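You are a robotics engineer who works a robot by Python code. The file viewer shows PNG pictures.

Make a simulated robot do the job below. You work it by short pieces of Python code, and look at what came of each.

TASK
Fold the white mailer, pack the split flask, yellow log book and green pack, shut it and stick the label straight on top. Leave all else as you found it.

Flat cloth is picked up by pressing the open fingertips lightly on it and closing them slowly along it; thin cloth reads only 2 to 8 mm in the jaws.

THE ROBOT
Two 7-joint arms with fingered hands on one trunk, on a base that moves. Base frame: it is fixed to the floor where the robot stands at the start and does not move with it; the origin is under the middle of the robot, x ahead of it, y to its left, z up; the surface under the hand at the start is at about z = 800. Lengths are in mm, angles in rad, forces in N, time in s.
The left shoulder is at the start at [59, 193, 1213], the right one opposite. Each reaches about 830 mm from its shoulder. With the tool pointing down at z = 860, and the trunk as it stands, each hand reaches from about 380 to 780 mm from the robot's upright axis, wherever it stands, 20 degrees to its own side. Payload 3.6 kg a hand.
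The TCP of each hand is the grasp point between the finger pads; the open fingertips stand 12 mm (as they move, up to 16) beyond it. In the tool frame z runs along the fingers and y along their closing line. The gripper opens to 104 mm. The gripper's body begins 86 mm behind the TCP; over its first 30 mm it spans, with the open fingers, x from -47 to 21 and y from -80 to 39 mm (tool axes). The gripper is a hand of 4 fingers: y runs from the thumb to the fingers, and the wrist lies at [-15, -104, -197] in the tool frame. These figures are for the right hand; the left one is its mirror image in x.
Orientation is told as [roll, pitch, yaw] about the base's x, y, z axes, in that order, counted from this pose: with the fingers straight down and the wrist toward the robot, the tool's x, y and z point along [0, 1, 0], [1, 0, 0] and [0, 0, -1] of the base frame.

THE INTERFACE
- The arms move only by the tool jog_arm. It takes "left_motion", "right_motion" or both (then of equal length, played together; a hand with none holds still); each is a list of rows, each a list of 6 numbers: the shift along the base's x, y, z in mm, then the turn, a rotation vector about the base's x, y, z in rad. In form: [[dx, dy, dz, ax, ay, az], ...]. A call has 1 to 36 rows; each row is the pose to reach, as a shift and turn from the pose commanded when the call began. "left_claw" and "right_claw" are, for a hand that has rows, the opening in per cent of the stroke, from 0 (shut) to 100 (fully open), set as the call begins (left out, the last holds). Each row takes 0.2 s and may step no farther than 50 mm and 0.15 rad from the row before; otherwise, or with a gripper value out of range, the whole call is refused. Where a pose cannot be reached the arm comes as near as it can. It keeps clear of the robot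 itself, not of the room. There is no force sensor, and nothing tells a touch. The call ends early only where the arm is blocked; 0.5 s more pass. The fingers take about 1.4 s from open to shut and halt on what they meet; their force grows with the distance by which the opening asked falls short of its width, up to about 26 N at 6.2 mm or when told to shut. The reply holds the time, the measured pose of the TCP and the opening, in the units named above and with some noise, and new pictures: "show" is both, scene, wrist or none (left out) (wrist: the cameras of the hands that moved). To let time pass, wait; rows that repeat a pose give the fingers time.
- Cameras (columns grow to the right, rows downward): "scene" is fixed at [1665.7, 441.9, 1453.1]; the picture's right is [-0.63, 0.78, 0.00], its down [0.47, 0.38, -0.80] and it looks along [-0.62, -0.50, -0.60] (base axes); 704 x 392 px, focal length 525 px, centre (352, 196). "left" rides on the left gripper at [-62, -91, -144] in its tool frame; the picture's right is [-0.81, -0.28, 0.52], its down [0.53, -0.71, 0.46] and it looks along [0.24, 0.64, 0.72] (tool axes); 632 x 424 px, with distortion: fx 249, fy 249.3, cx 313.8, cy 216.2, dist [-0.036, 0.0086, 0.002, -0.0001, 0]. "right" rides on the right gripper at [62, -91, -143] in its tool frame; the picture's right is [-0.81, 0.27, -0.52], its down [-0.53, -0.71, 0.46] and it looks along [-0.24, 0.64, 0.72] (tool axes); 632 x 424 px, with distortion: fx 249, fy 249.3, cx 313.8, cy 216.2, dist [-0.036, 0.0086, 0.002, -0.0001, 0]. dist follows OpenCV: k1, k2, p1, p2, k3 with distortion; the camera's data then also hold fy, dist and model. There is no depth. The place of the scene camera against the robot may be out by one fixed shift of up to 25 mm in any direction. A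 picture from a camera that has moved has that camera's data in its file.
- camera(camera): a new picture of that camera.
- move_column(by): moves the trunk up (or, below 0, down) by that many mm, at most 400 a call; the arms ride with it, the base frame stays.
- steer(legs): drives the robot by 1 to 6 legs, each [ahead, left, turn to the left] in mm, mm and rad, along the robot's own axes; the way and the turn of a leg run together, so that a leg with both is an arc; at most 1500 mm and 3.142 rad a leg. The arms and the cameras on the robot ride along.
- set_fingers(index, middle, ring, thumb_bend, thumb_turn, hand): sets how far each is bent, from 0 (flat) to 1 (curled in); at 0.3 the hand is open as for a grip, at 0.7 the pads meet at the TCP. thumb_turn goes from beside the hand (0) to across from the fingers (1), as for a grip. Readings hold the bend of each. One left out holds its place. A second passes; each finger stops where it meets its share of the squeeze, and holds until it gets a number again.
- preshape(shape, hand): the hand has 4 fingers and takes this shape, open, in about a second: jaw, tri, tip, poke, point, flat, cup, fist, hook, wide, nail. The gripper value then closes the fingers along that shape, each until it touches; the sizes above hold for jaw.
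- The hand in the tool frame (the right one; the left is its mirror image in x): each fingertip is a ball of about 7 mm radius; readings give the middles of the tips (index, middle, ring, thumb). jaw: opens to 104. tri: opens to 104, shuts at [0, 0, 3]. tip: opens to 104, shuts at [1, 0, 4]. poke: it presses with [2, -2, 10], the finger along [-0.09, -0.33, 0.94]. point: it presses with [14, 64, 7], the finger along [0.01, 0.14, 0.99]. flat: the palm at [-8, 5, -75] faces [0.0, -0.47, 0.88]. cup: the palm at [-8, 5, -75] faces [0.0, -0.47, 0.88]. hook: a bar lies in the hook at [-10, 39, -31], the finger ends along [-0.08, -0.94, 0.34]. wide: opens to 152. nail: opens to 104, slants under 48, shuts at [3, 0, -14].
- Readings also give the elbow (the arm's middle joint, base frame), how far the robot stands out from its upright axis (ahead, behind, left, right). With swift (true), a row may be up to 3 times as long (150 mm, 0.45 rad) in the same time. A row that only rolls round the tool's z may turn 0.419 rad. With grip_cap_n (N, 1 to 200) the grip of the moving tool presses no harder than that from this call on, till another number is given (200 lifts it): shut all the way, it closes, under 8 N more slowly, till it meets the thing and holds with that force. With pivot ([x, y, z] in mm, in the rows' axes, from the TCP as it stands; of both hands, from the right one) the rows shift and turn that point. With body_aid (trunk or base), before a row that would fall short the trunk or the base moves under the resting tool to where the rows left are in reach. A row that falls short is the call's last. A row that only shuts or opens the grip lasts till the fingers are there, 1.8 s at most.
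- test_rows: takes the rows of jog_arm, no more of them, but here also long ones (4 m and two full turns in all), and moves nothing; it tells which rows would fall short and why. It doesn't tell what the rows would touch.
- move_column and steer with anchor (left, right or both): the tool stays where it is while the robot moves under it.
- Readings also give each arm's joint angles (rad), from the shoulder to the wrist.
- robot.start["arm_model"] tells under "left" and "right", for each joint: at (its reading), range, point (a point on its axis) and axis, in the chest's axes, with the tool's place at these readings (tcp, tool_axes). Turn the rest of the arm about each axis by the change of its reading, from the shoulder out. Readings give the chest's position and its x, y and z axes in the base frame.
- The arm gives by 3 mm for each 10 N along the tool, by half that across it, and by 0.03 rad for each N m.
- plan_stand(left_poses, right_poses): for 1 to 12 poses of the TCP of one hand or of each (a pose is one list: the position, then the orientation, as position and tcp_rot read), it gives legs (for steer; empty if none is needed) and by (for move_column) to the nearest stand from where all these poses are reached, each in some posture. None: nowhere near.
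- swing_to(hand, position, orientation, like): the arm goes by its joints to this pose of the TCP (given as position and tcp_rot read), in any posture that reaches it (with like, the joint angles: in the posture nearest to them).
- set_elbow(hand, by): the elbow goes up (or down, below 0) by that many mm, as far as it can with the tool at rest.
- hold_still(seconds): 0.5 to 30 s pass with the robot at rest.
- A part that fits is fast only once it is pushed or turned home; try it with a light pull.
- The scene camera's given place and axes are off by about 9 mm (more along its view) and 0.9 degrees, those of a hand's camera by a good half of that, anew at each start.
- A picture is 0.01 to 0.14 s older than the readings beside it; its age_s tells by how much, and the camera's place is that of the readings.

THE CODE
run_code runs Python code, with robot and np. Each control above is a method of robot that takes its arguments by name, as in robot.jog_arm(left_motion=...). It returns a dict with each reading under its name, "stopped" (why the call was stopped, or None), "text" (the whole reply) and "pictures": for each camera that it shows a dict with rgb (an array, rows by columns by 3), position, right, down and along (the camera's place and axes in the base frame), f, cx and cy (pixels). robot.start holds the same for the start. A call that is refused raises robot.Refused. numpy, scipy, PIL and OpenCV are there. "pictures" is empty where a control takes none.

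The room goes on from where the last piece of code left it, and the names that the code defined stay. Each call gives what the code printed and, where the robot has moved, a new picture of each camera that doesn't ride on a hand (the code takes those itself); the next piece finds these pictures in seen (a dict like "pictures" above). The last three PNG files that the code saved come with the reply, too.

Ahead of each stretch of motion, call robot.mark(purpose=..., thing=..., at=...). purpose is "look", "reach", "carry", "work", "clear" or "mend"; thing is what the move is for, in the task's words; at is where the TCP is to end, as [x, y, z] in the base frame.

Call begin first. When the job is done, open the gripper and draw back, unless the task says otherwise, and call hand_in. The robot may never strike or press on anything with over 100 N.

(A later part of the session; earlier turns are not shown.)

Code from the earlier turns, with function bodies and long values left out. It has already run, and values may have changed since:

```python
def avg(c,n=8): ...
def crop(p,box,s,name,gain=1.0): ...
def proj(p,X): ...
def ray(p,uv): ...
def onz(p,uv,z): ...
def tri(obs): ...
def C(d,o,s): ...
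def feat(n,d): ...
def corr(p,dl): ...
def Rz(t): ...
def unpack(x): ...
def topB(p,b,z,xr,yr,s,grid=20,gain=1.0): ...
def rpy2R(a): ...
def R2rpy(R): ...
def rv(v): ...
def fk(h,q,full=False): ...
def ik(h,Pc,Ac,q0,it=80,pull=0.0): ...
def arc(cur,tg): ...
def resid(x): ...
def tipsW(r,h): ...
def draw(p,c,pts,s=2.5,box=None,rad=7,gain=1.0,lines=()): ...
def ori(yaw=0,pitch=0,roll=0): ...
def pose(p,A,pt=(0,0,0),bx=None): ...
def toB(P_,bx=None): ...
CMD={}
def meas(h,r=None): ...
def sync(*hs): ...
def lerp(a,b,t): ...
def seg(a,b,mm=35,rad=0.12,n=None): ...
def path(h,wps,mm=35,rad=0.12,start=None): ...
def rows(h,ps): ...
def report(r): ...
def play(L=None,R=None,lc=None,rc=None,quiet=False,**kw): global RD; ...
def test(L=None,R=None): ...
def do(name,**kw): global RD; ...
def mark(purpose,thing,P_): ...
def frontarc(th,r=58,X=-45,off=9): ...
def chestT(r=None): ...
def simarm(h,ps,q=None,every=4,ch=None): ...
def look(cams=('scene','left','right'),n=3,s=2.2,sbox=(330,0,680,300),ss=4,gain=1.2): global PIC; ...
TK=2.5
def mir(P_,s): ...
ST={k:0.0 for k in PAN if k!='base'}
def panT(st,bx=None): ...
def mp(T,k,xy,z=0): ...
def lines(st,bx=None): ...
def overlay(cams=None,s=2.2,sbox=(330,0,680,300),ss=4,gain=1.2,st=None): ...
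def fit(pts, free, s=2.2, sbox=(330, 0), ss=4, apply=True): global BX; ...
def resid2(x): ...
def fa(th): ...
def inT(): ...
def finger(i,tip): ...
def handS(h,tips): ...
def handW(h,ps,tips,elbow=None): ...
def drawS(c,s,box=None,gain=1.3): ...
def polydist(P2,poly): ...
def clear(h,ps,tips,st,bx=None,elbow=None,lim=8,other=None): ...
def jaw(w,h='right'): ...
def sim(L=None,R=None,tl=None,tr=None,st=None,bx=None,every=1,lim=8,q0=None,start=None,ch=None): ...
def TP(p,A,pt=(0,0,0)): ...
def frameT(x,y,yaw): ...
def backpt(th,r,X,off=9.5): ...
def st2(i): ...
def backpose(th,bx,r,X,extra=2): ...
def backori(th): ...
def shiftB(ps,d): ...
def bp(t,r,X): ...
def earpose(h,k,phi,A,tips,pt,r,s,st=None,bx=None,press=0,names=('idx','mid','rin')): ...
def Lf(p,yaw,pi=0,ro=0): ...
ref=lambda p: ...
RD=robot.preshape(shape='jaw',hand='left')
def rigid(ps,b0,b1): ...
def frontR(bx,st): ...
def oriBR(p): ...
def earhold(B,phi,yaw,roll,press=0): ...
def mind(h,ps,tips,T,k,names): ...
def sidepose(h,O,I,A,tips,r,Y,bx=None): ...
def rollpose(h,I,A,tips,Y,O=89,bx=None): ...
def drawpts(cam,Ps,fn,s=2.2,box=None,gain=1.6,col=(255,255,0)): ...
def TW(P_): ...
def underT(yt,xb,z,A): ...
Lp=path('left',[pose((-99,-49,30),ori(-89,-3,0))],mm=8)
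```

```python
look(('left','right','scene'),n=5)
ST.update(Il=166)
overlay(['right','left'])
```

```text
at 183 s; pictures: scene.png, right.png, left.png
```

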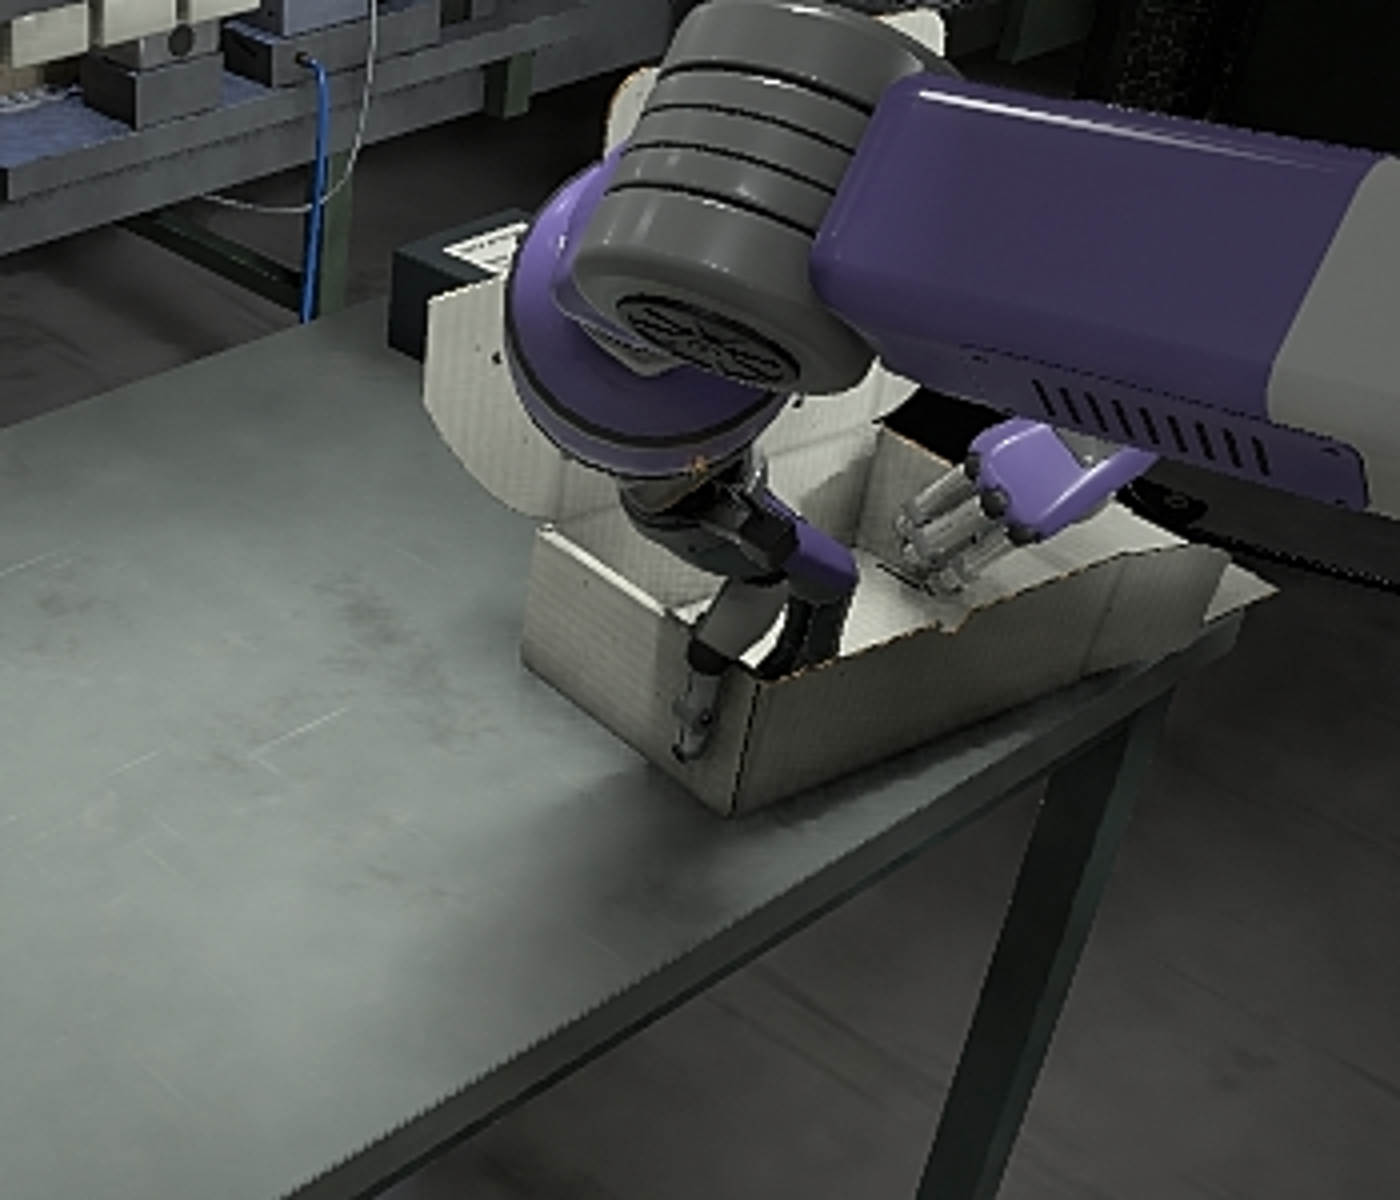

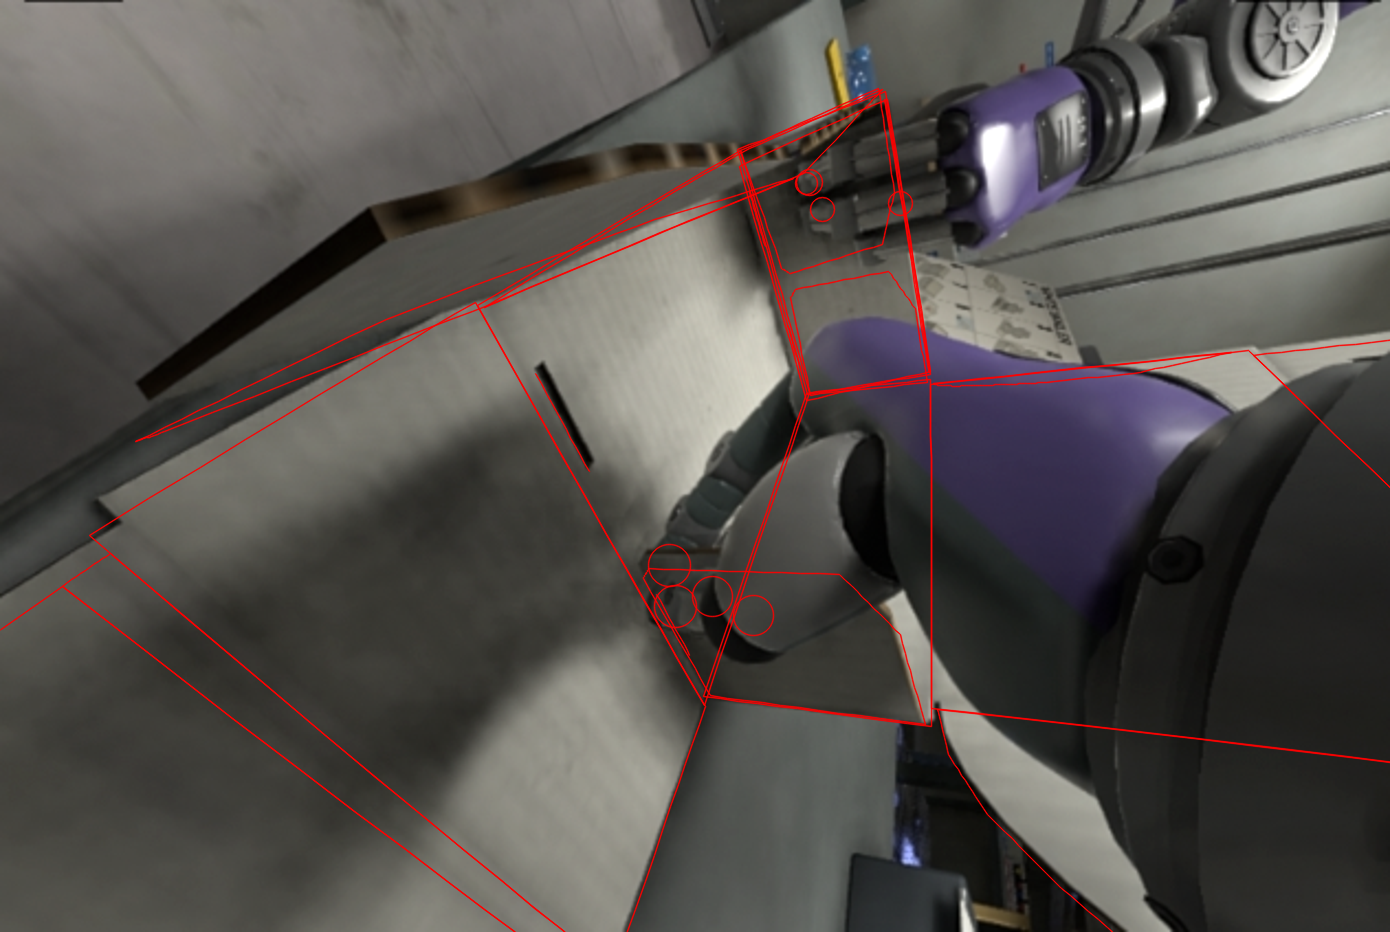

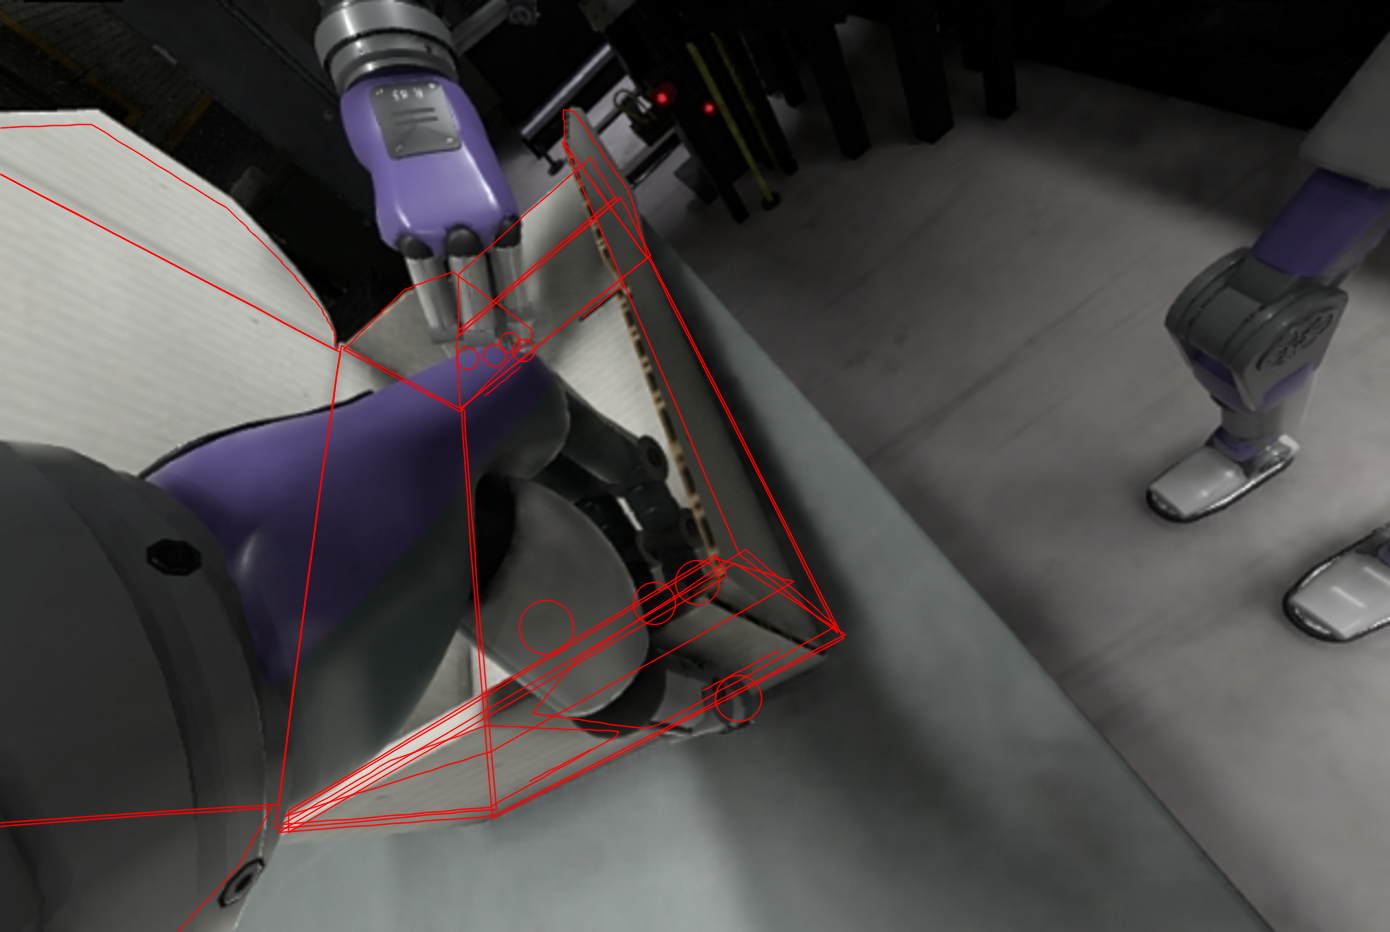

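```python
pts=[('right','B',(123.2,165),(930,722)),('right','Or',(210,-83),(97,499)),('right','base',(119.7,-60),(540,365)),('right','base',(119.7,-27),(591,462)),
('left','Ol',(-126.3,-83),(825,655)),('left','Ol',(-210,-83),(706,598)),('left','Ol',(-126.3,83),(485,821)),('left','F',(-123.2,-164.8),(722,577)),('left','B',(123.2,165),(340,347)),('left','base',(119.7,-27),(582,320)),
('scene','Ol',(-126.3,-83),(733,817)),('scene','Ol',(-126.3,83),(524,662)),('scene','Ol',(-210,83),(540,530)),('scene','F',(-123.2,-164.8),(767,684))]
st,bx=fit(pts,['x','y','yaw','Ol','B','F'],apply=True); inT()
report(RD)
for I,fn in ((166,'a.png'),(180,'b.png')):
    T=panT({**ST,'Il':I}); P_=[mp(T,'Il',(-297.5,y),-TK) for y in np.linspace(-75.8,75.8,9)]+[mp(T,'Il',(-300.5,y),-TK) for y in (-59,-28,28,59)]
    print(I,toB(np.array(P_)).round(1)[[0,9]])
    drawpts('right',P_,fn,s=9,box=(310,50,430,180),gain=2.0)
```

```text
{'x': -0.8, 'y': 3.5, 'yaw': -1.9, 'Ol': 89.4, 'B': 87.0, 'F': 86.1} res [3.5 0.5 1.1 2.  2.5 2.9 2.9 1.8 2.8 1.2 1.1 1.2 0.9 0.9]
box in table frame [95.9  8.1  0. ] -8.7
left tcp [-95.8 -56.9  34.6] err [ 0.6 -1.2  4.6] [ 7.  4. -4.] w 21.1 bend [0.76, 0.76, 0.93, 0.51, 0.99] elbow [-329. -231.  406.]
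   tips [[-98.8, -62.3, 41.5], [-99.6, -47.1, 44.7], [-111.2, -36.3, 84.0], [-133.5, -59.4, 32.5]] q [ 2.04  0.28 -2.3   1.31 -0.55  0.58  1.81]
right tcp [122.1  19.4  17.2] err [-1.1 -1.2 -0.4] [ 1. -2.  8.] w 0.0 bend [0.71, 0.71, 0.71, 0.7, 1.0] elbow [ 334. -330.  194.]
   tips [[117.6, 15.4, 11.7], [116.9, 30.8, 21.9], [114.8, 42.1, 32.9], [128.9, 22.7, 15.6]] q [ 0.78  0.7  -0.37  1.52  1.37 -1.05 -1.71]
t 183.0 stopped None chest [ -27. -517.  422.] {}
166 [[-99.6 -75.8   7. ]
 [-98.9 -59.    4.1]]
180 [[-119.3  -75.8    3.3]
 [-119.2  -59.     0.3]]
at 183 s; pictures: a.png, b.png
```

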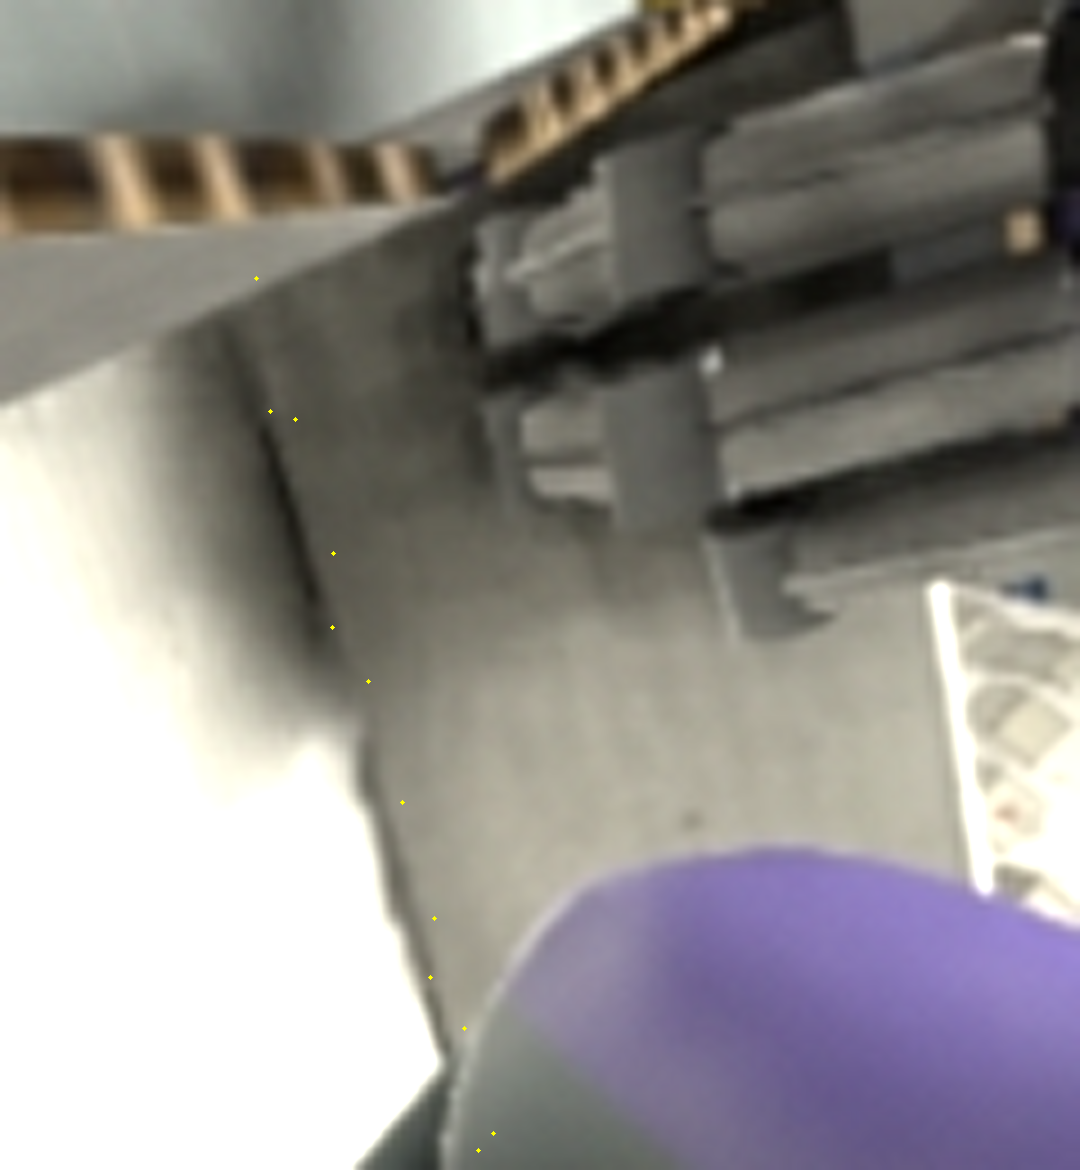

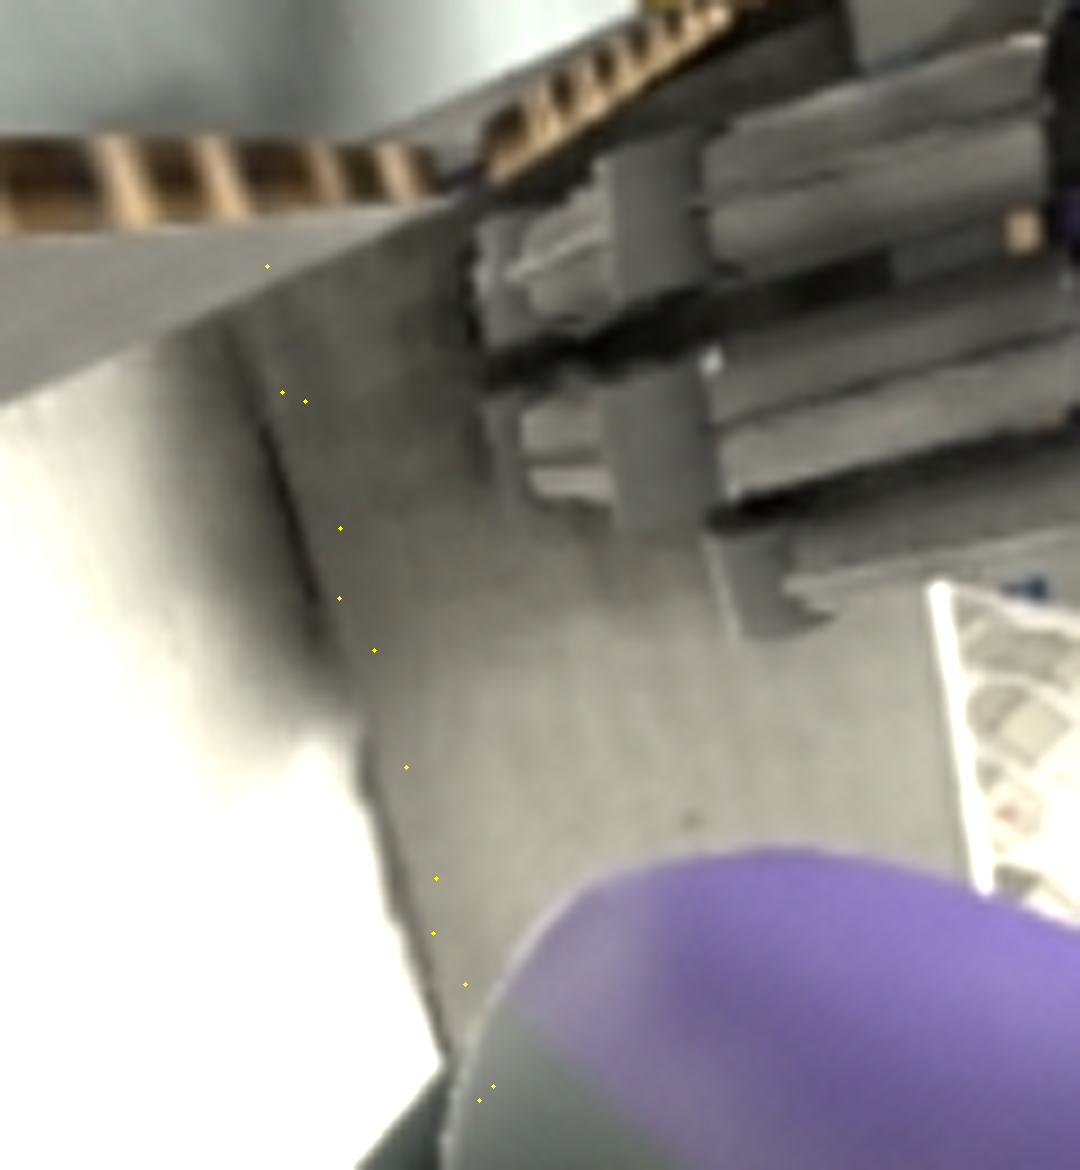

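```python
ST.update(Il=164)
G=pose((-118,-50,24),ori(-88,-2,0))
Lp=path('left',[G],mm=6)
print(len(Lp)); test(L=Lp)
sim(L=Lp[-1:],tl=jaw(14,'left'),st={**ST,'Il':175},lim=10)
mark('work','white mailer left inner wall',G)
play(L=Lp+[G],lc=0)
print([l for l in RD['text'].split('\n') if not l.startswith(('left_','right_'))])
look(('left','right','scene'))
crop(PIC['left'],(200,200,400,400),6,'l2.png',2.2)
crop(PIC['right'],(310,30,460,180),7,'r2.png',2.0)
crop(PIC['scene'],(440,100,600,220),8,'s2.png',1.5)
```

```text
4
test: every row is in reach
left fingertips at the last pose, as now bent (base frame): [[822.0, 137.0, 831.0], [815.0, 122.0, 834.0], [824.0, 107.0, 873.0], [852.0, 120.0, 821.0]]
0  L q4=1.2 q6=0.7 {base: idx6:8i, EFl: th5:-0o, Ol: th5:-2o, Il: mid6:2o, table: th6:10}
left tcp [-111.6  -51.9   32.2] err [ 6.4 -1.9  8.2] [  5. -14.  -9.] w 16.8 bend [0.68, 0.65, 0.66, 0.58, 1.0] elbow [-343. -240.  395.]
   tips [[-99.9, -55.6, 28.7], [-98.0, -39.8, 28.8], [-99.3, -24.1, 32.3], [-132.0, -53.8, 29.3]] q [ 1.99  0.33 -2.24  1.25 -0.53  0.66  1.71]
right tcp [122.6  19.1  17.4] err [-0.6 -1.6 -0.2] [ 4. -2.  3.] w 0.0 bend [0.7, 0.71, 0.71, 0.7, 1.0] elbow [ 334. -330.  194.]
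   tips [[116.7, 15.4, 11.8], [116.5, 30.7, 22.2], [116.3, 41.4, 33.2], [129.9, 22.6, 16.3]] q [ 0.78  0.69 -0.37  1.52  1.36 -1.04 -1.7 ]
t 184.5 stopped None chest [ -25. -517.  422.] {"left joints allow a turn about the tool's z of": [0.873, -0.524]}
['time: 184.5', "left joints allow a turn about the tool's z of: [0.873, -0.524]", 'trunk travel left (down, up): [-443.0, 93.0]', 'robot x, y, heading: [923.1, 638.0, -1.819]', 'stands out: [589.0, 260.0, 351.0, 458.0]', 'chest position: [911.6, 598.4, 1221.5]', 'chest axes: [[-0.2268, -0.8859, -0.4045], [0.9687, -0.2482, 0.0004], [-0.1008, -0.3918, 0.9145]]']
at 184 s; pictures: scene, l2.png, r2.png, s2.png
```

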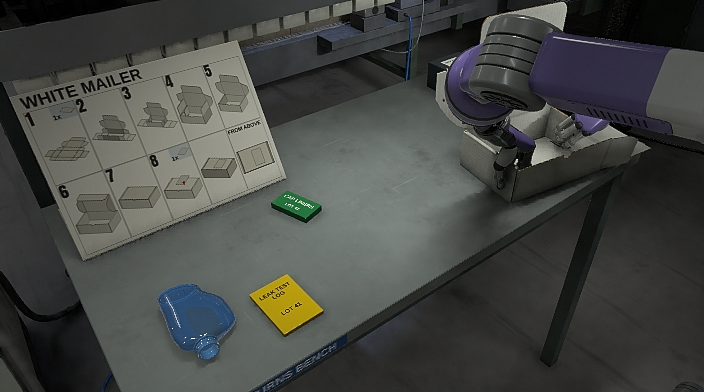

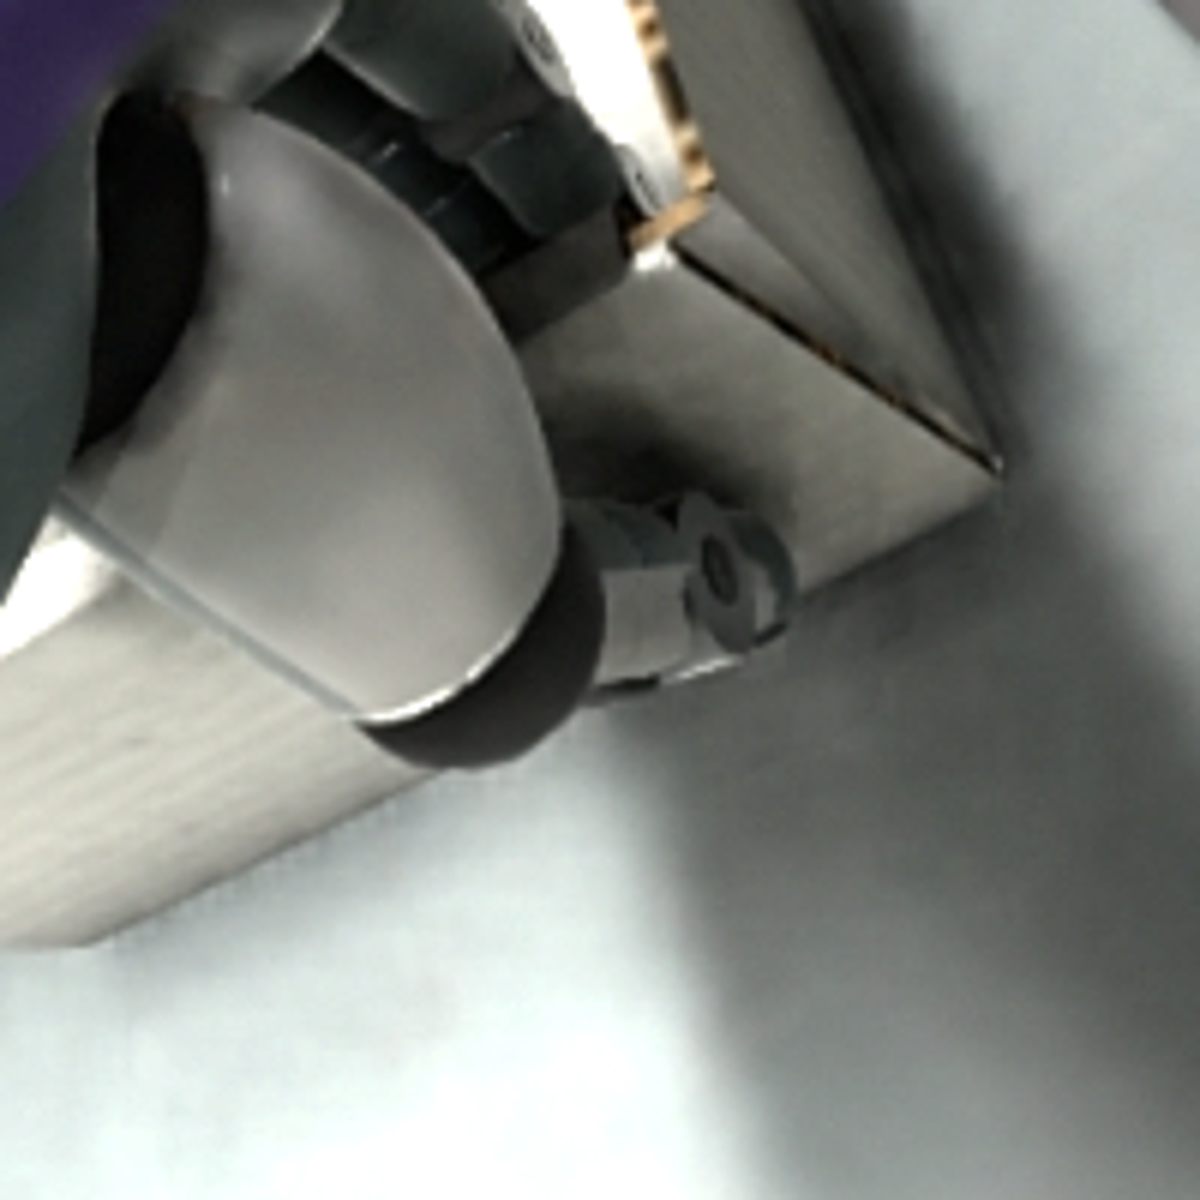

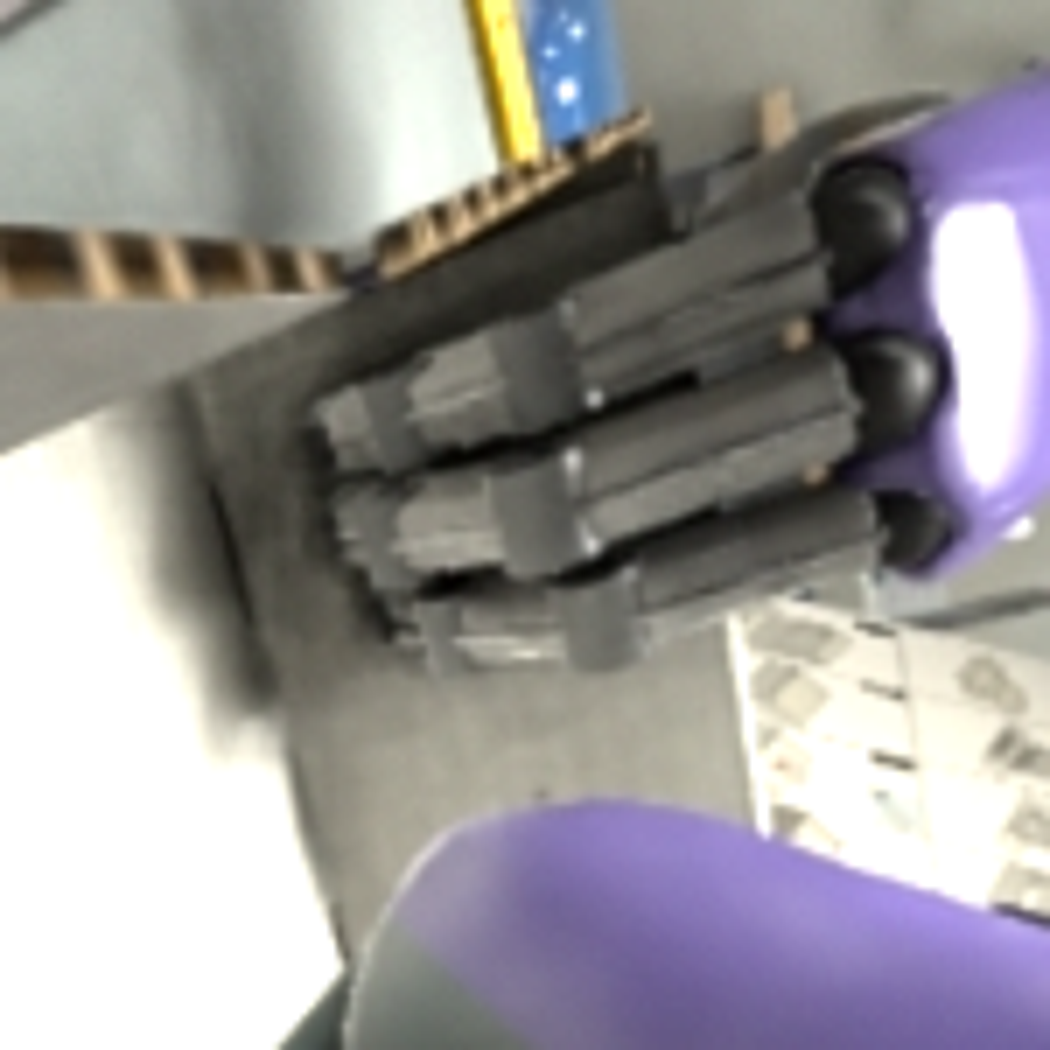

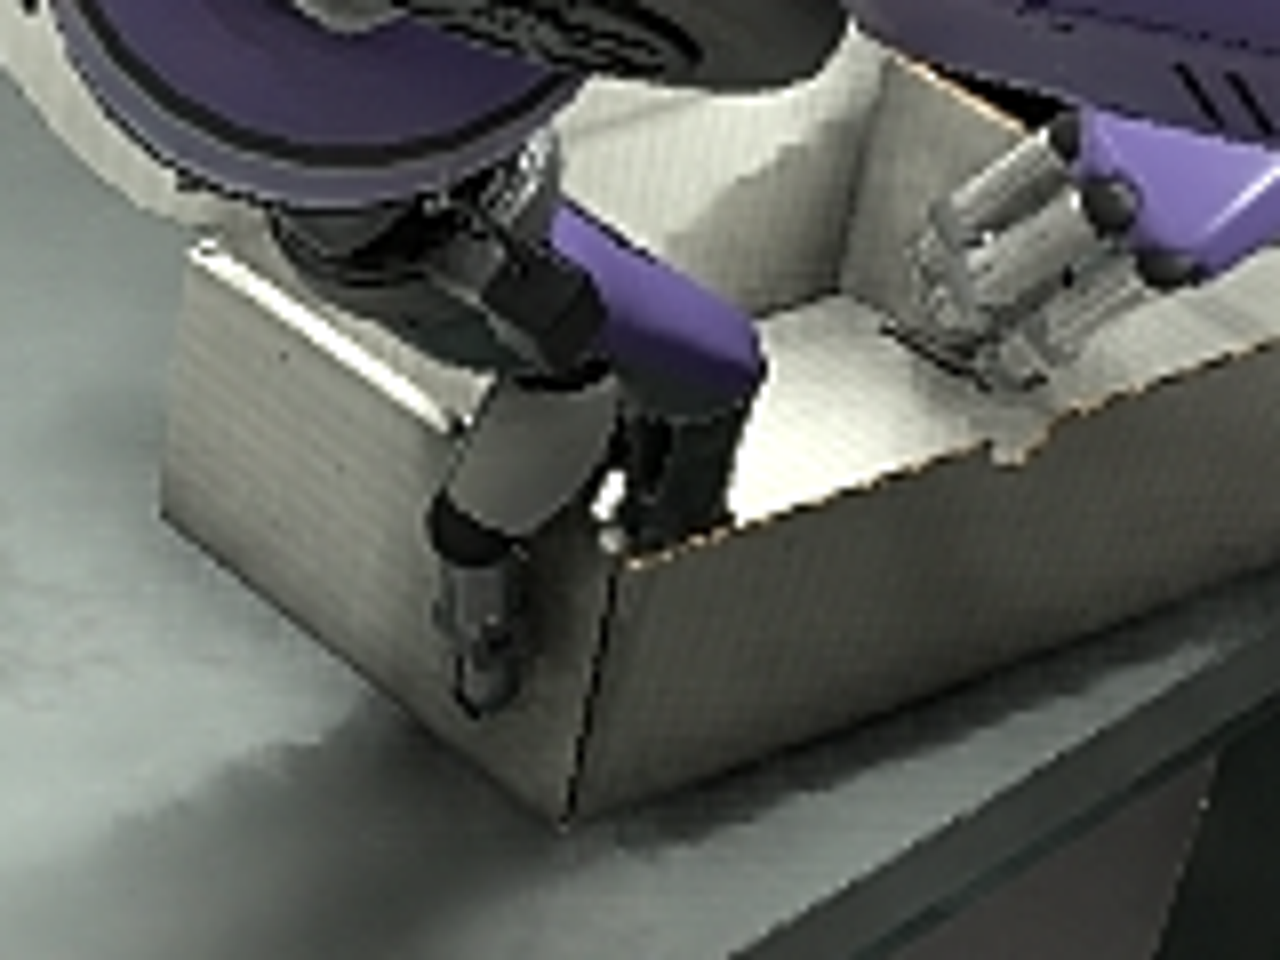

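```python
G=pose((-113,-51,32),ori(-88,-2,0))
mark('work','white mailer left inner wall',G)
play(L=[G])
do('set_fingers',index=0.8,middle=0.8,ring=0.8,thumb_bend=0.85,hand='left')
print([l for l in RD['text'].split('\n') if not l.startswith(('left_','right_'))])
look(('left','right','scene'))
crop(PIC['left'],(200,200,400,400),6,'l2.png',2.2)
crop(PIC['right'],(310,30,460,180),7,'r2.png',2.0)
crop(PIC['scene'],(440,100,600,220),8,'s2.png',1.5)
```

```text
left tcp [-113.6  -50.6   35. ] err [-0.6  0.4  3. ] [ 3. -5. -2.] w 15.3 bend [0.69, 0.67, 0.67, 0.59, 1.0] elbow [-344. -239.  398.]
   tips [[-103.0, -54.0, 31.6], [-101.9, -38.1, 31.6], [-101.8, -21.8, 35.7], [-133.8, -51.0, 33.6]] q [ 2.    0.33 -2.25  1.27 -0.54  0.65  1.73]
right tcp [123.   19.1  17.7] err [-0.2 -1.5  0.1] [ 2. -4.  3.] w 0.0 bend [0.7, 0.71, 0.71, 0.7, 1.0] elbow [ 334. -329.  192.]
   tips [[117.2, 15.5, 12.1], [118.2, 30.8, 22.0], [116.7, 41.5, 33.5], [130.3, 22.6, 16.6]] q [ 0.77  0.7  -0.37  1.52  1.36 -1.04 -1.7 ]
t 185.2 stopped None chest [ -26. -515.  420.] {"left joints allow a turn about the tool's z of": [1.047, -0.524]}
left tcp [-114.7  -51.2   31.2] err [-1.7 -0.2 -0.8] [ 3.  3. -1.] w 9.7 bend [0.73, 0.72, 0.72, 0.7, 1.0] elbow [-340. -235.  400.]
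   tips [[-112.1, -58.1, 31.1], [-112.1, -40.7, 32.6], [-111.1, -24.2, 35.1], [-135.3, -51.3, 26.0]] q [ 2.    0.32 -2.26  1.26 -0.54  0.65  1.74]
right tcp [122.8  20.3  19.3] err [-0.4 -0.3  1.7] [ 7.  0. -1.] w 0.0 bend [0.7, 0.71, 0.71, 0.7, 1.0] elbow [ 334. -329.  192.]
   tips [[119.9, 14.1, 10.8], [118.6, 31.3, 22.7], [116.5, 42.0, 34.4], [129.6, 22.9, 15.8]] q [ 0.77  0.7  -0.36  1.52  1.36 -1.04 -1.7 ]
t 186.7 stopped None chest [ -25. -515.  420.] {}
['time: 186.7', 'trunk travel left (down, up): [-443.0, 93.0]', 'robot x, y, heading: [923.2, 638.0, -1.819]', 'stands out: [589.0, 260.0, 349.0, 458.0]', 'chest position: [911.5, 596.0, 1220.0]', 'chest axes: [[-0.2267, -0.8853, -0.4061], [0.9688, -0.248, -0.0002], [-0.1005, -0.3935, 0.9138]]']
at 187 s; pictures: scene, l2.png, r2.png, s2.png
```

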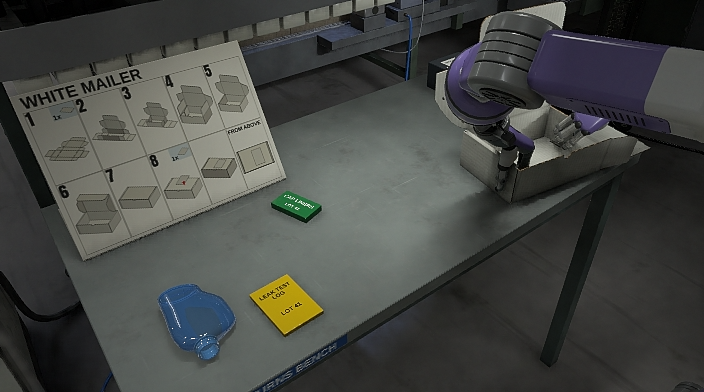

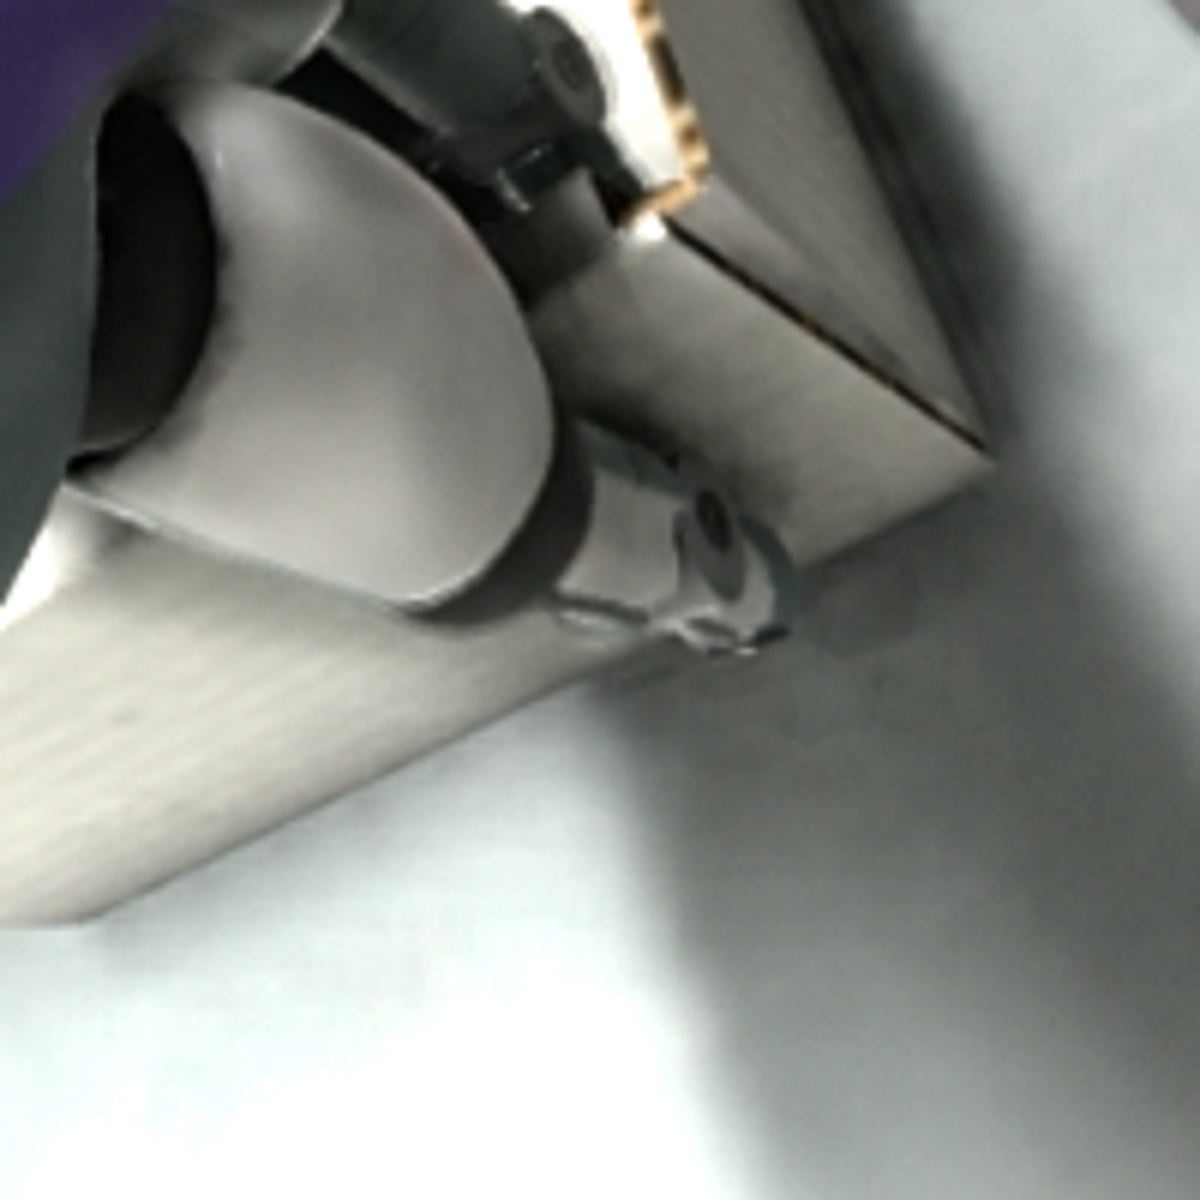

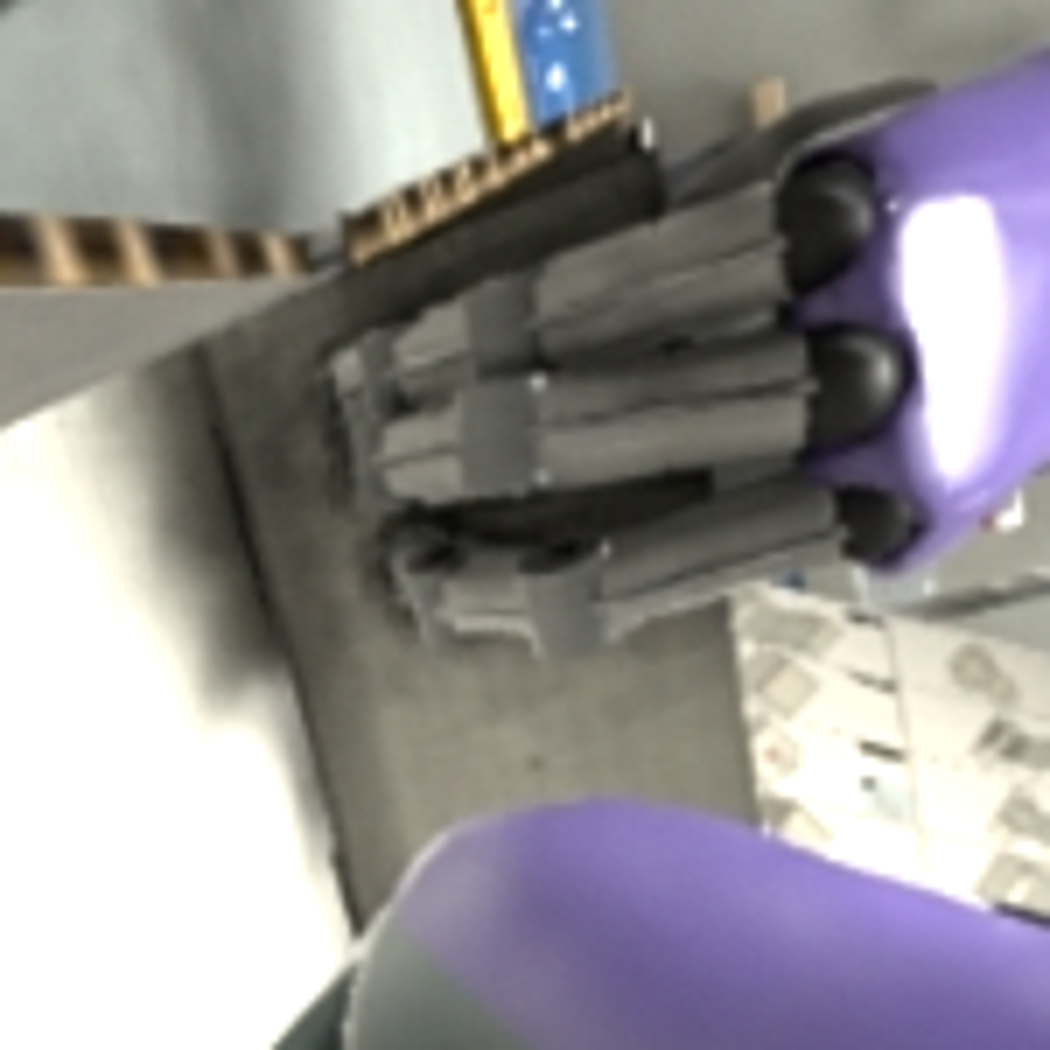

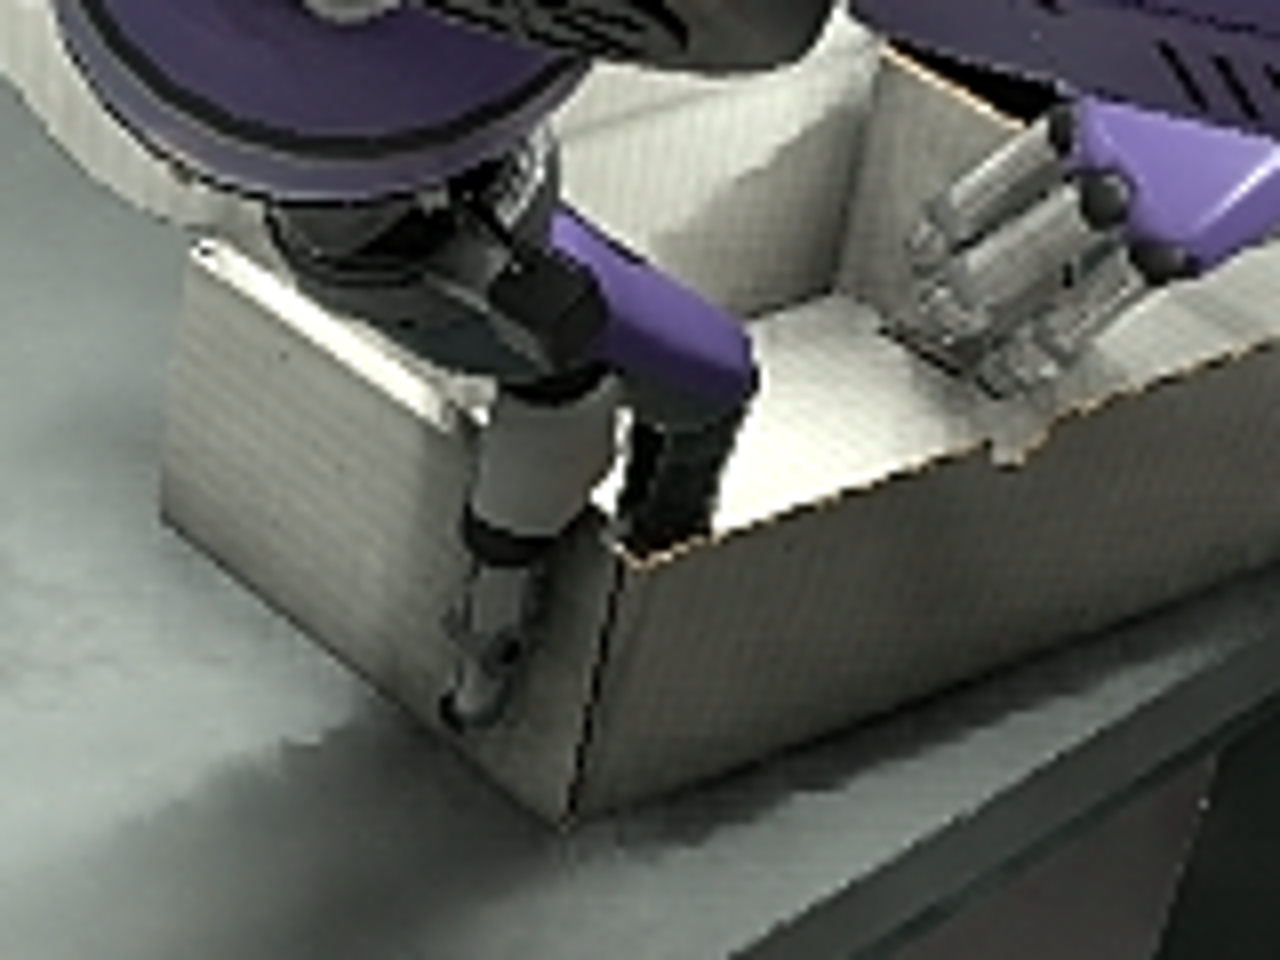

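```python
G=pose((-114,-51,23),ori(-88,-2,0))
mark('work','white mailer left inner wall',G)
play(L=path('left',[G],mm=5))
print([l for l in RD['text'].split('\n') if not l.startswith(('left_','right_'))])
look(('left','right','scene'))
crop(PIC['left'],(200,200,400,400),6,'l2.png',2.2)
crop(PIC['right'],(310,30,460,180),7,'r2.png',2.0)
crop(PIC['scene'],(440,100,600,220),8,'s2.png',1.5)
```

```text
left tcp [-112.2  -50.6   29.9] err [1.8 0.4 6.9] [  4. -18.  -2.] w 8.9 bend [0.74, 0.74, 0.74, 0.32, 1.0] elbow [-343. -235.  394.]
   tips [[-115.4, -59.8, 33.8], [-113.6, -41.0, 34.7], [-113.8, -24.6, 36.9], [-134.8, -49.3, 23.7]] q [ 1.98  0.33 -2.24  1.25 -0.53  0.65  1.71]
right tcp [122.1  18.2  19.3] err [-1.1 -2.4  1.7] [ 6.  0. -1.] w 0.0 bend [0.71, 0.71, 0.71, 0.7, 1.0] elbow [ 334. -329.  192.]
   tips [[118.4, 13.9, 13.6], [117.9, 29.2, 22.7], [115.7, 41.4, 34.6], [128.8, 20.8, 17.4]] q [ 0.77  0.7  -0.37  1.52  1.36 -1.04 -1.7 ]
t 187.8 stopped None chest [ -27. -517.  422.] {"left joints allow a turn about the tool's z of": [0.873, -0.524]}
['time: 187.8', "left joints allow a turn about the tool's z of: [0.873, -0.524]", 'trunk travel left (down, up): [-443.0, 93.0]', 'robot x, y, heading: [923.2, 638.0, -1.819]', 'stands out: [588.0, 260.0, 351.0, 458.0]', 'chest position: [913.2, 596.9, 1221.5]', 'chest axes: [[-0.2269, -0.8856, -0.4053], [0.9688, -0.248, -0.0003], [-0.1003, -0.3927, 0.9142]]']
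at 188 s; pictures: scene, l2.png, r2.png, s2.png
```

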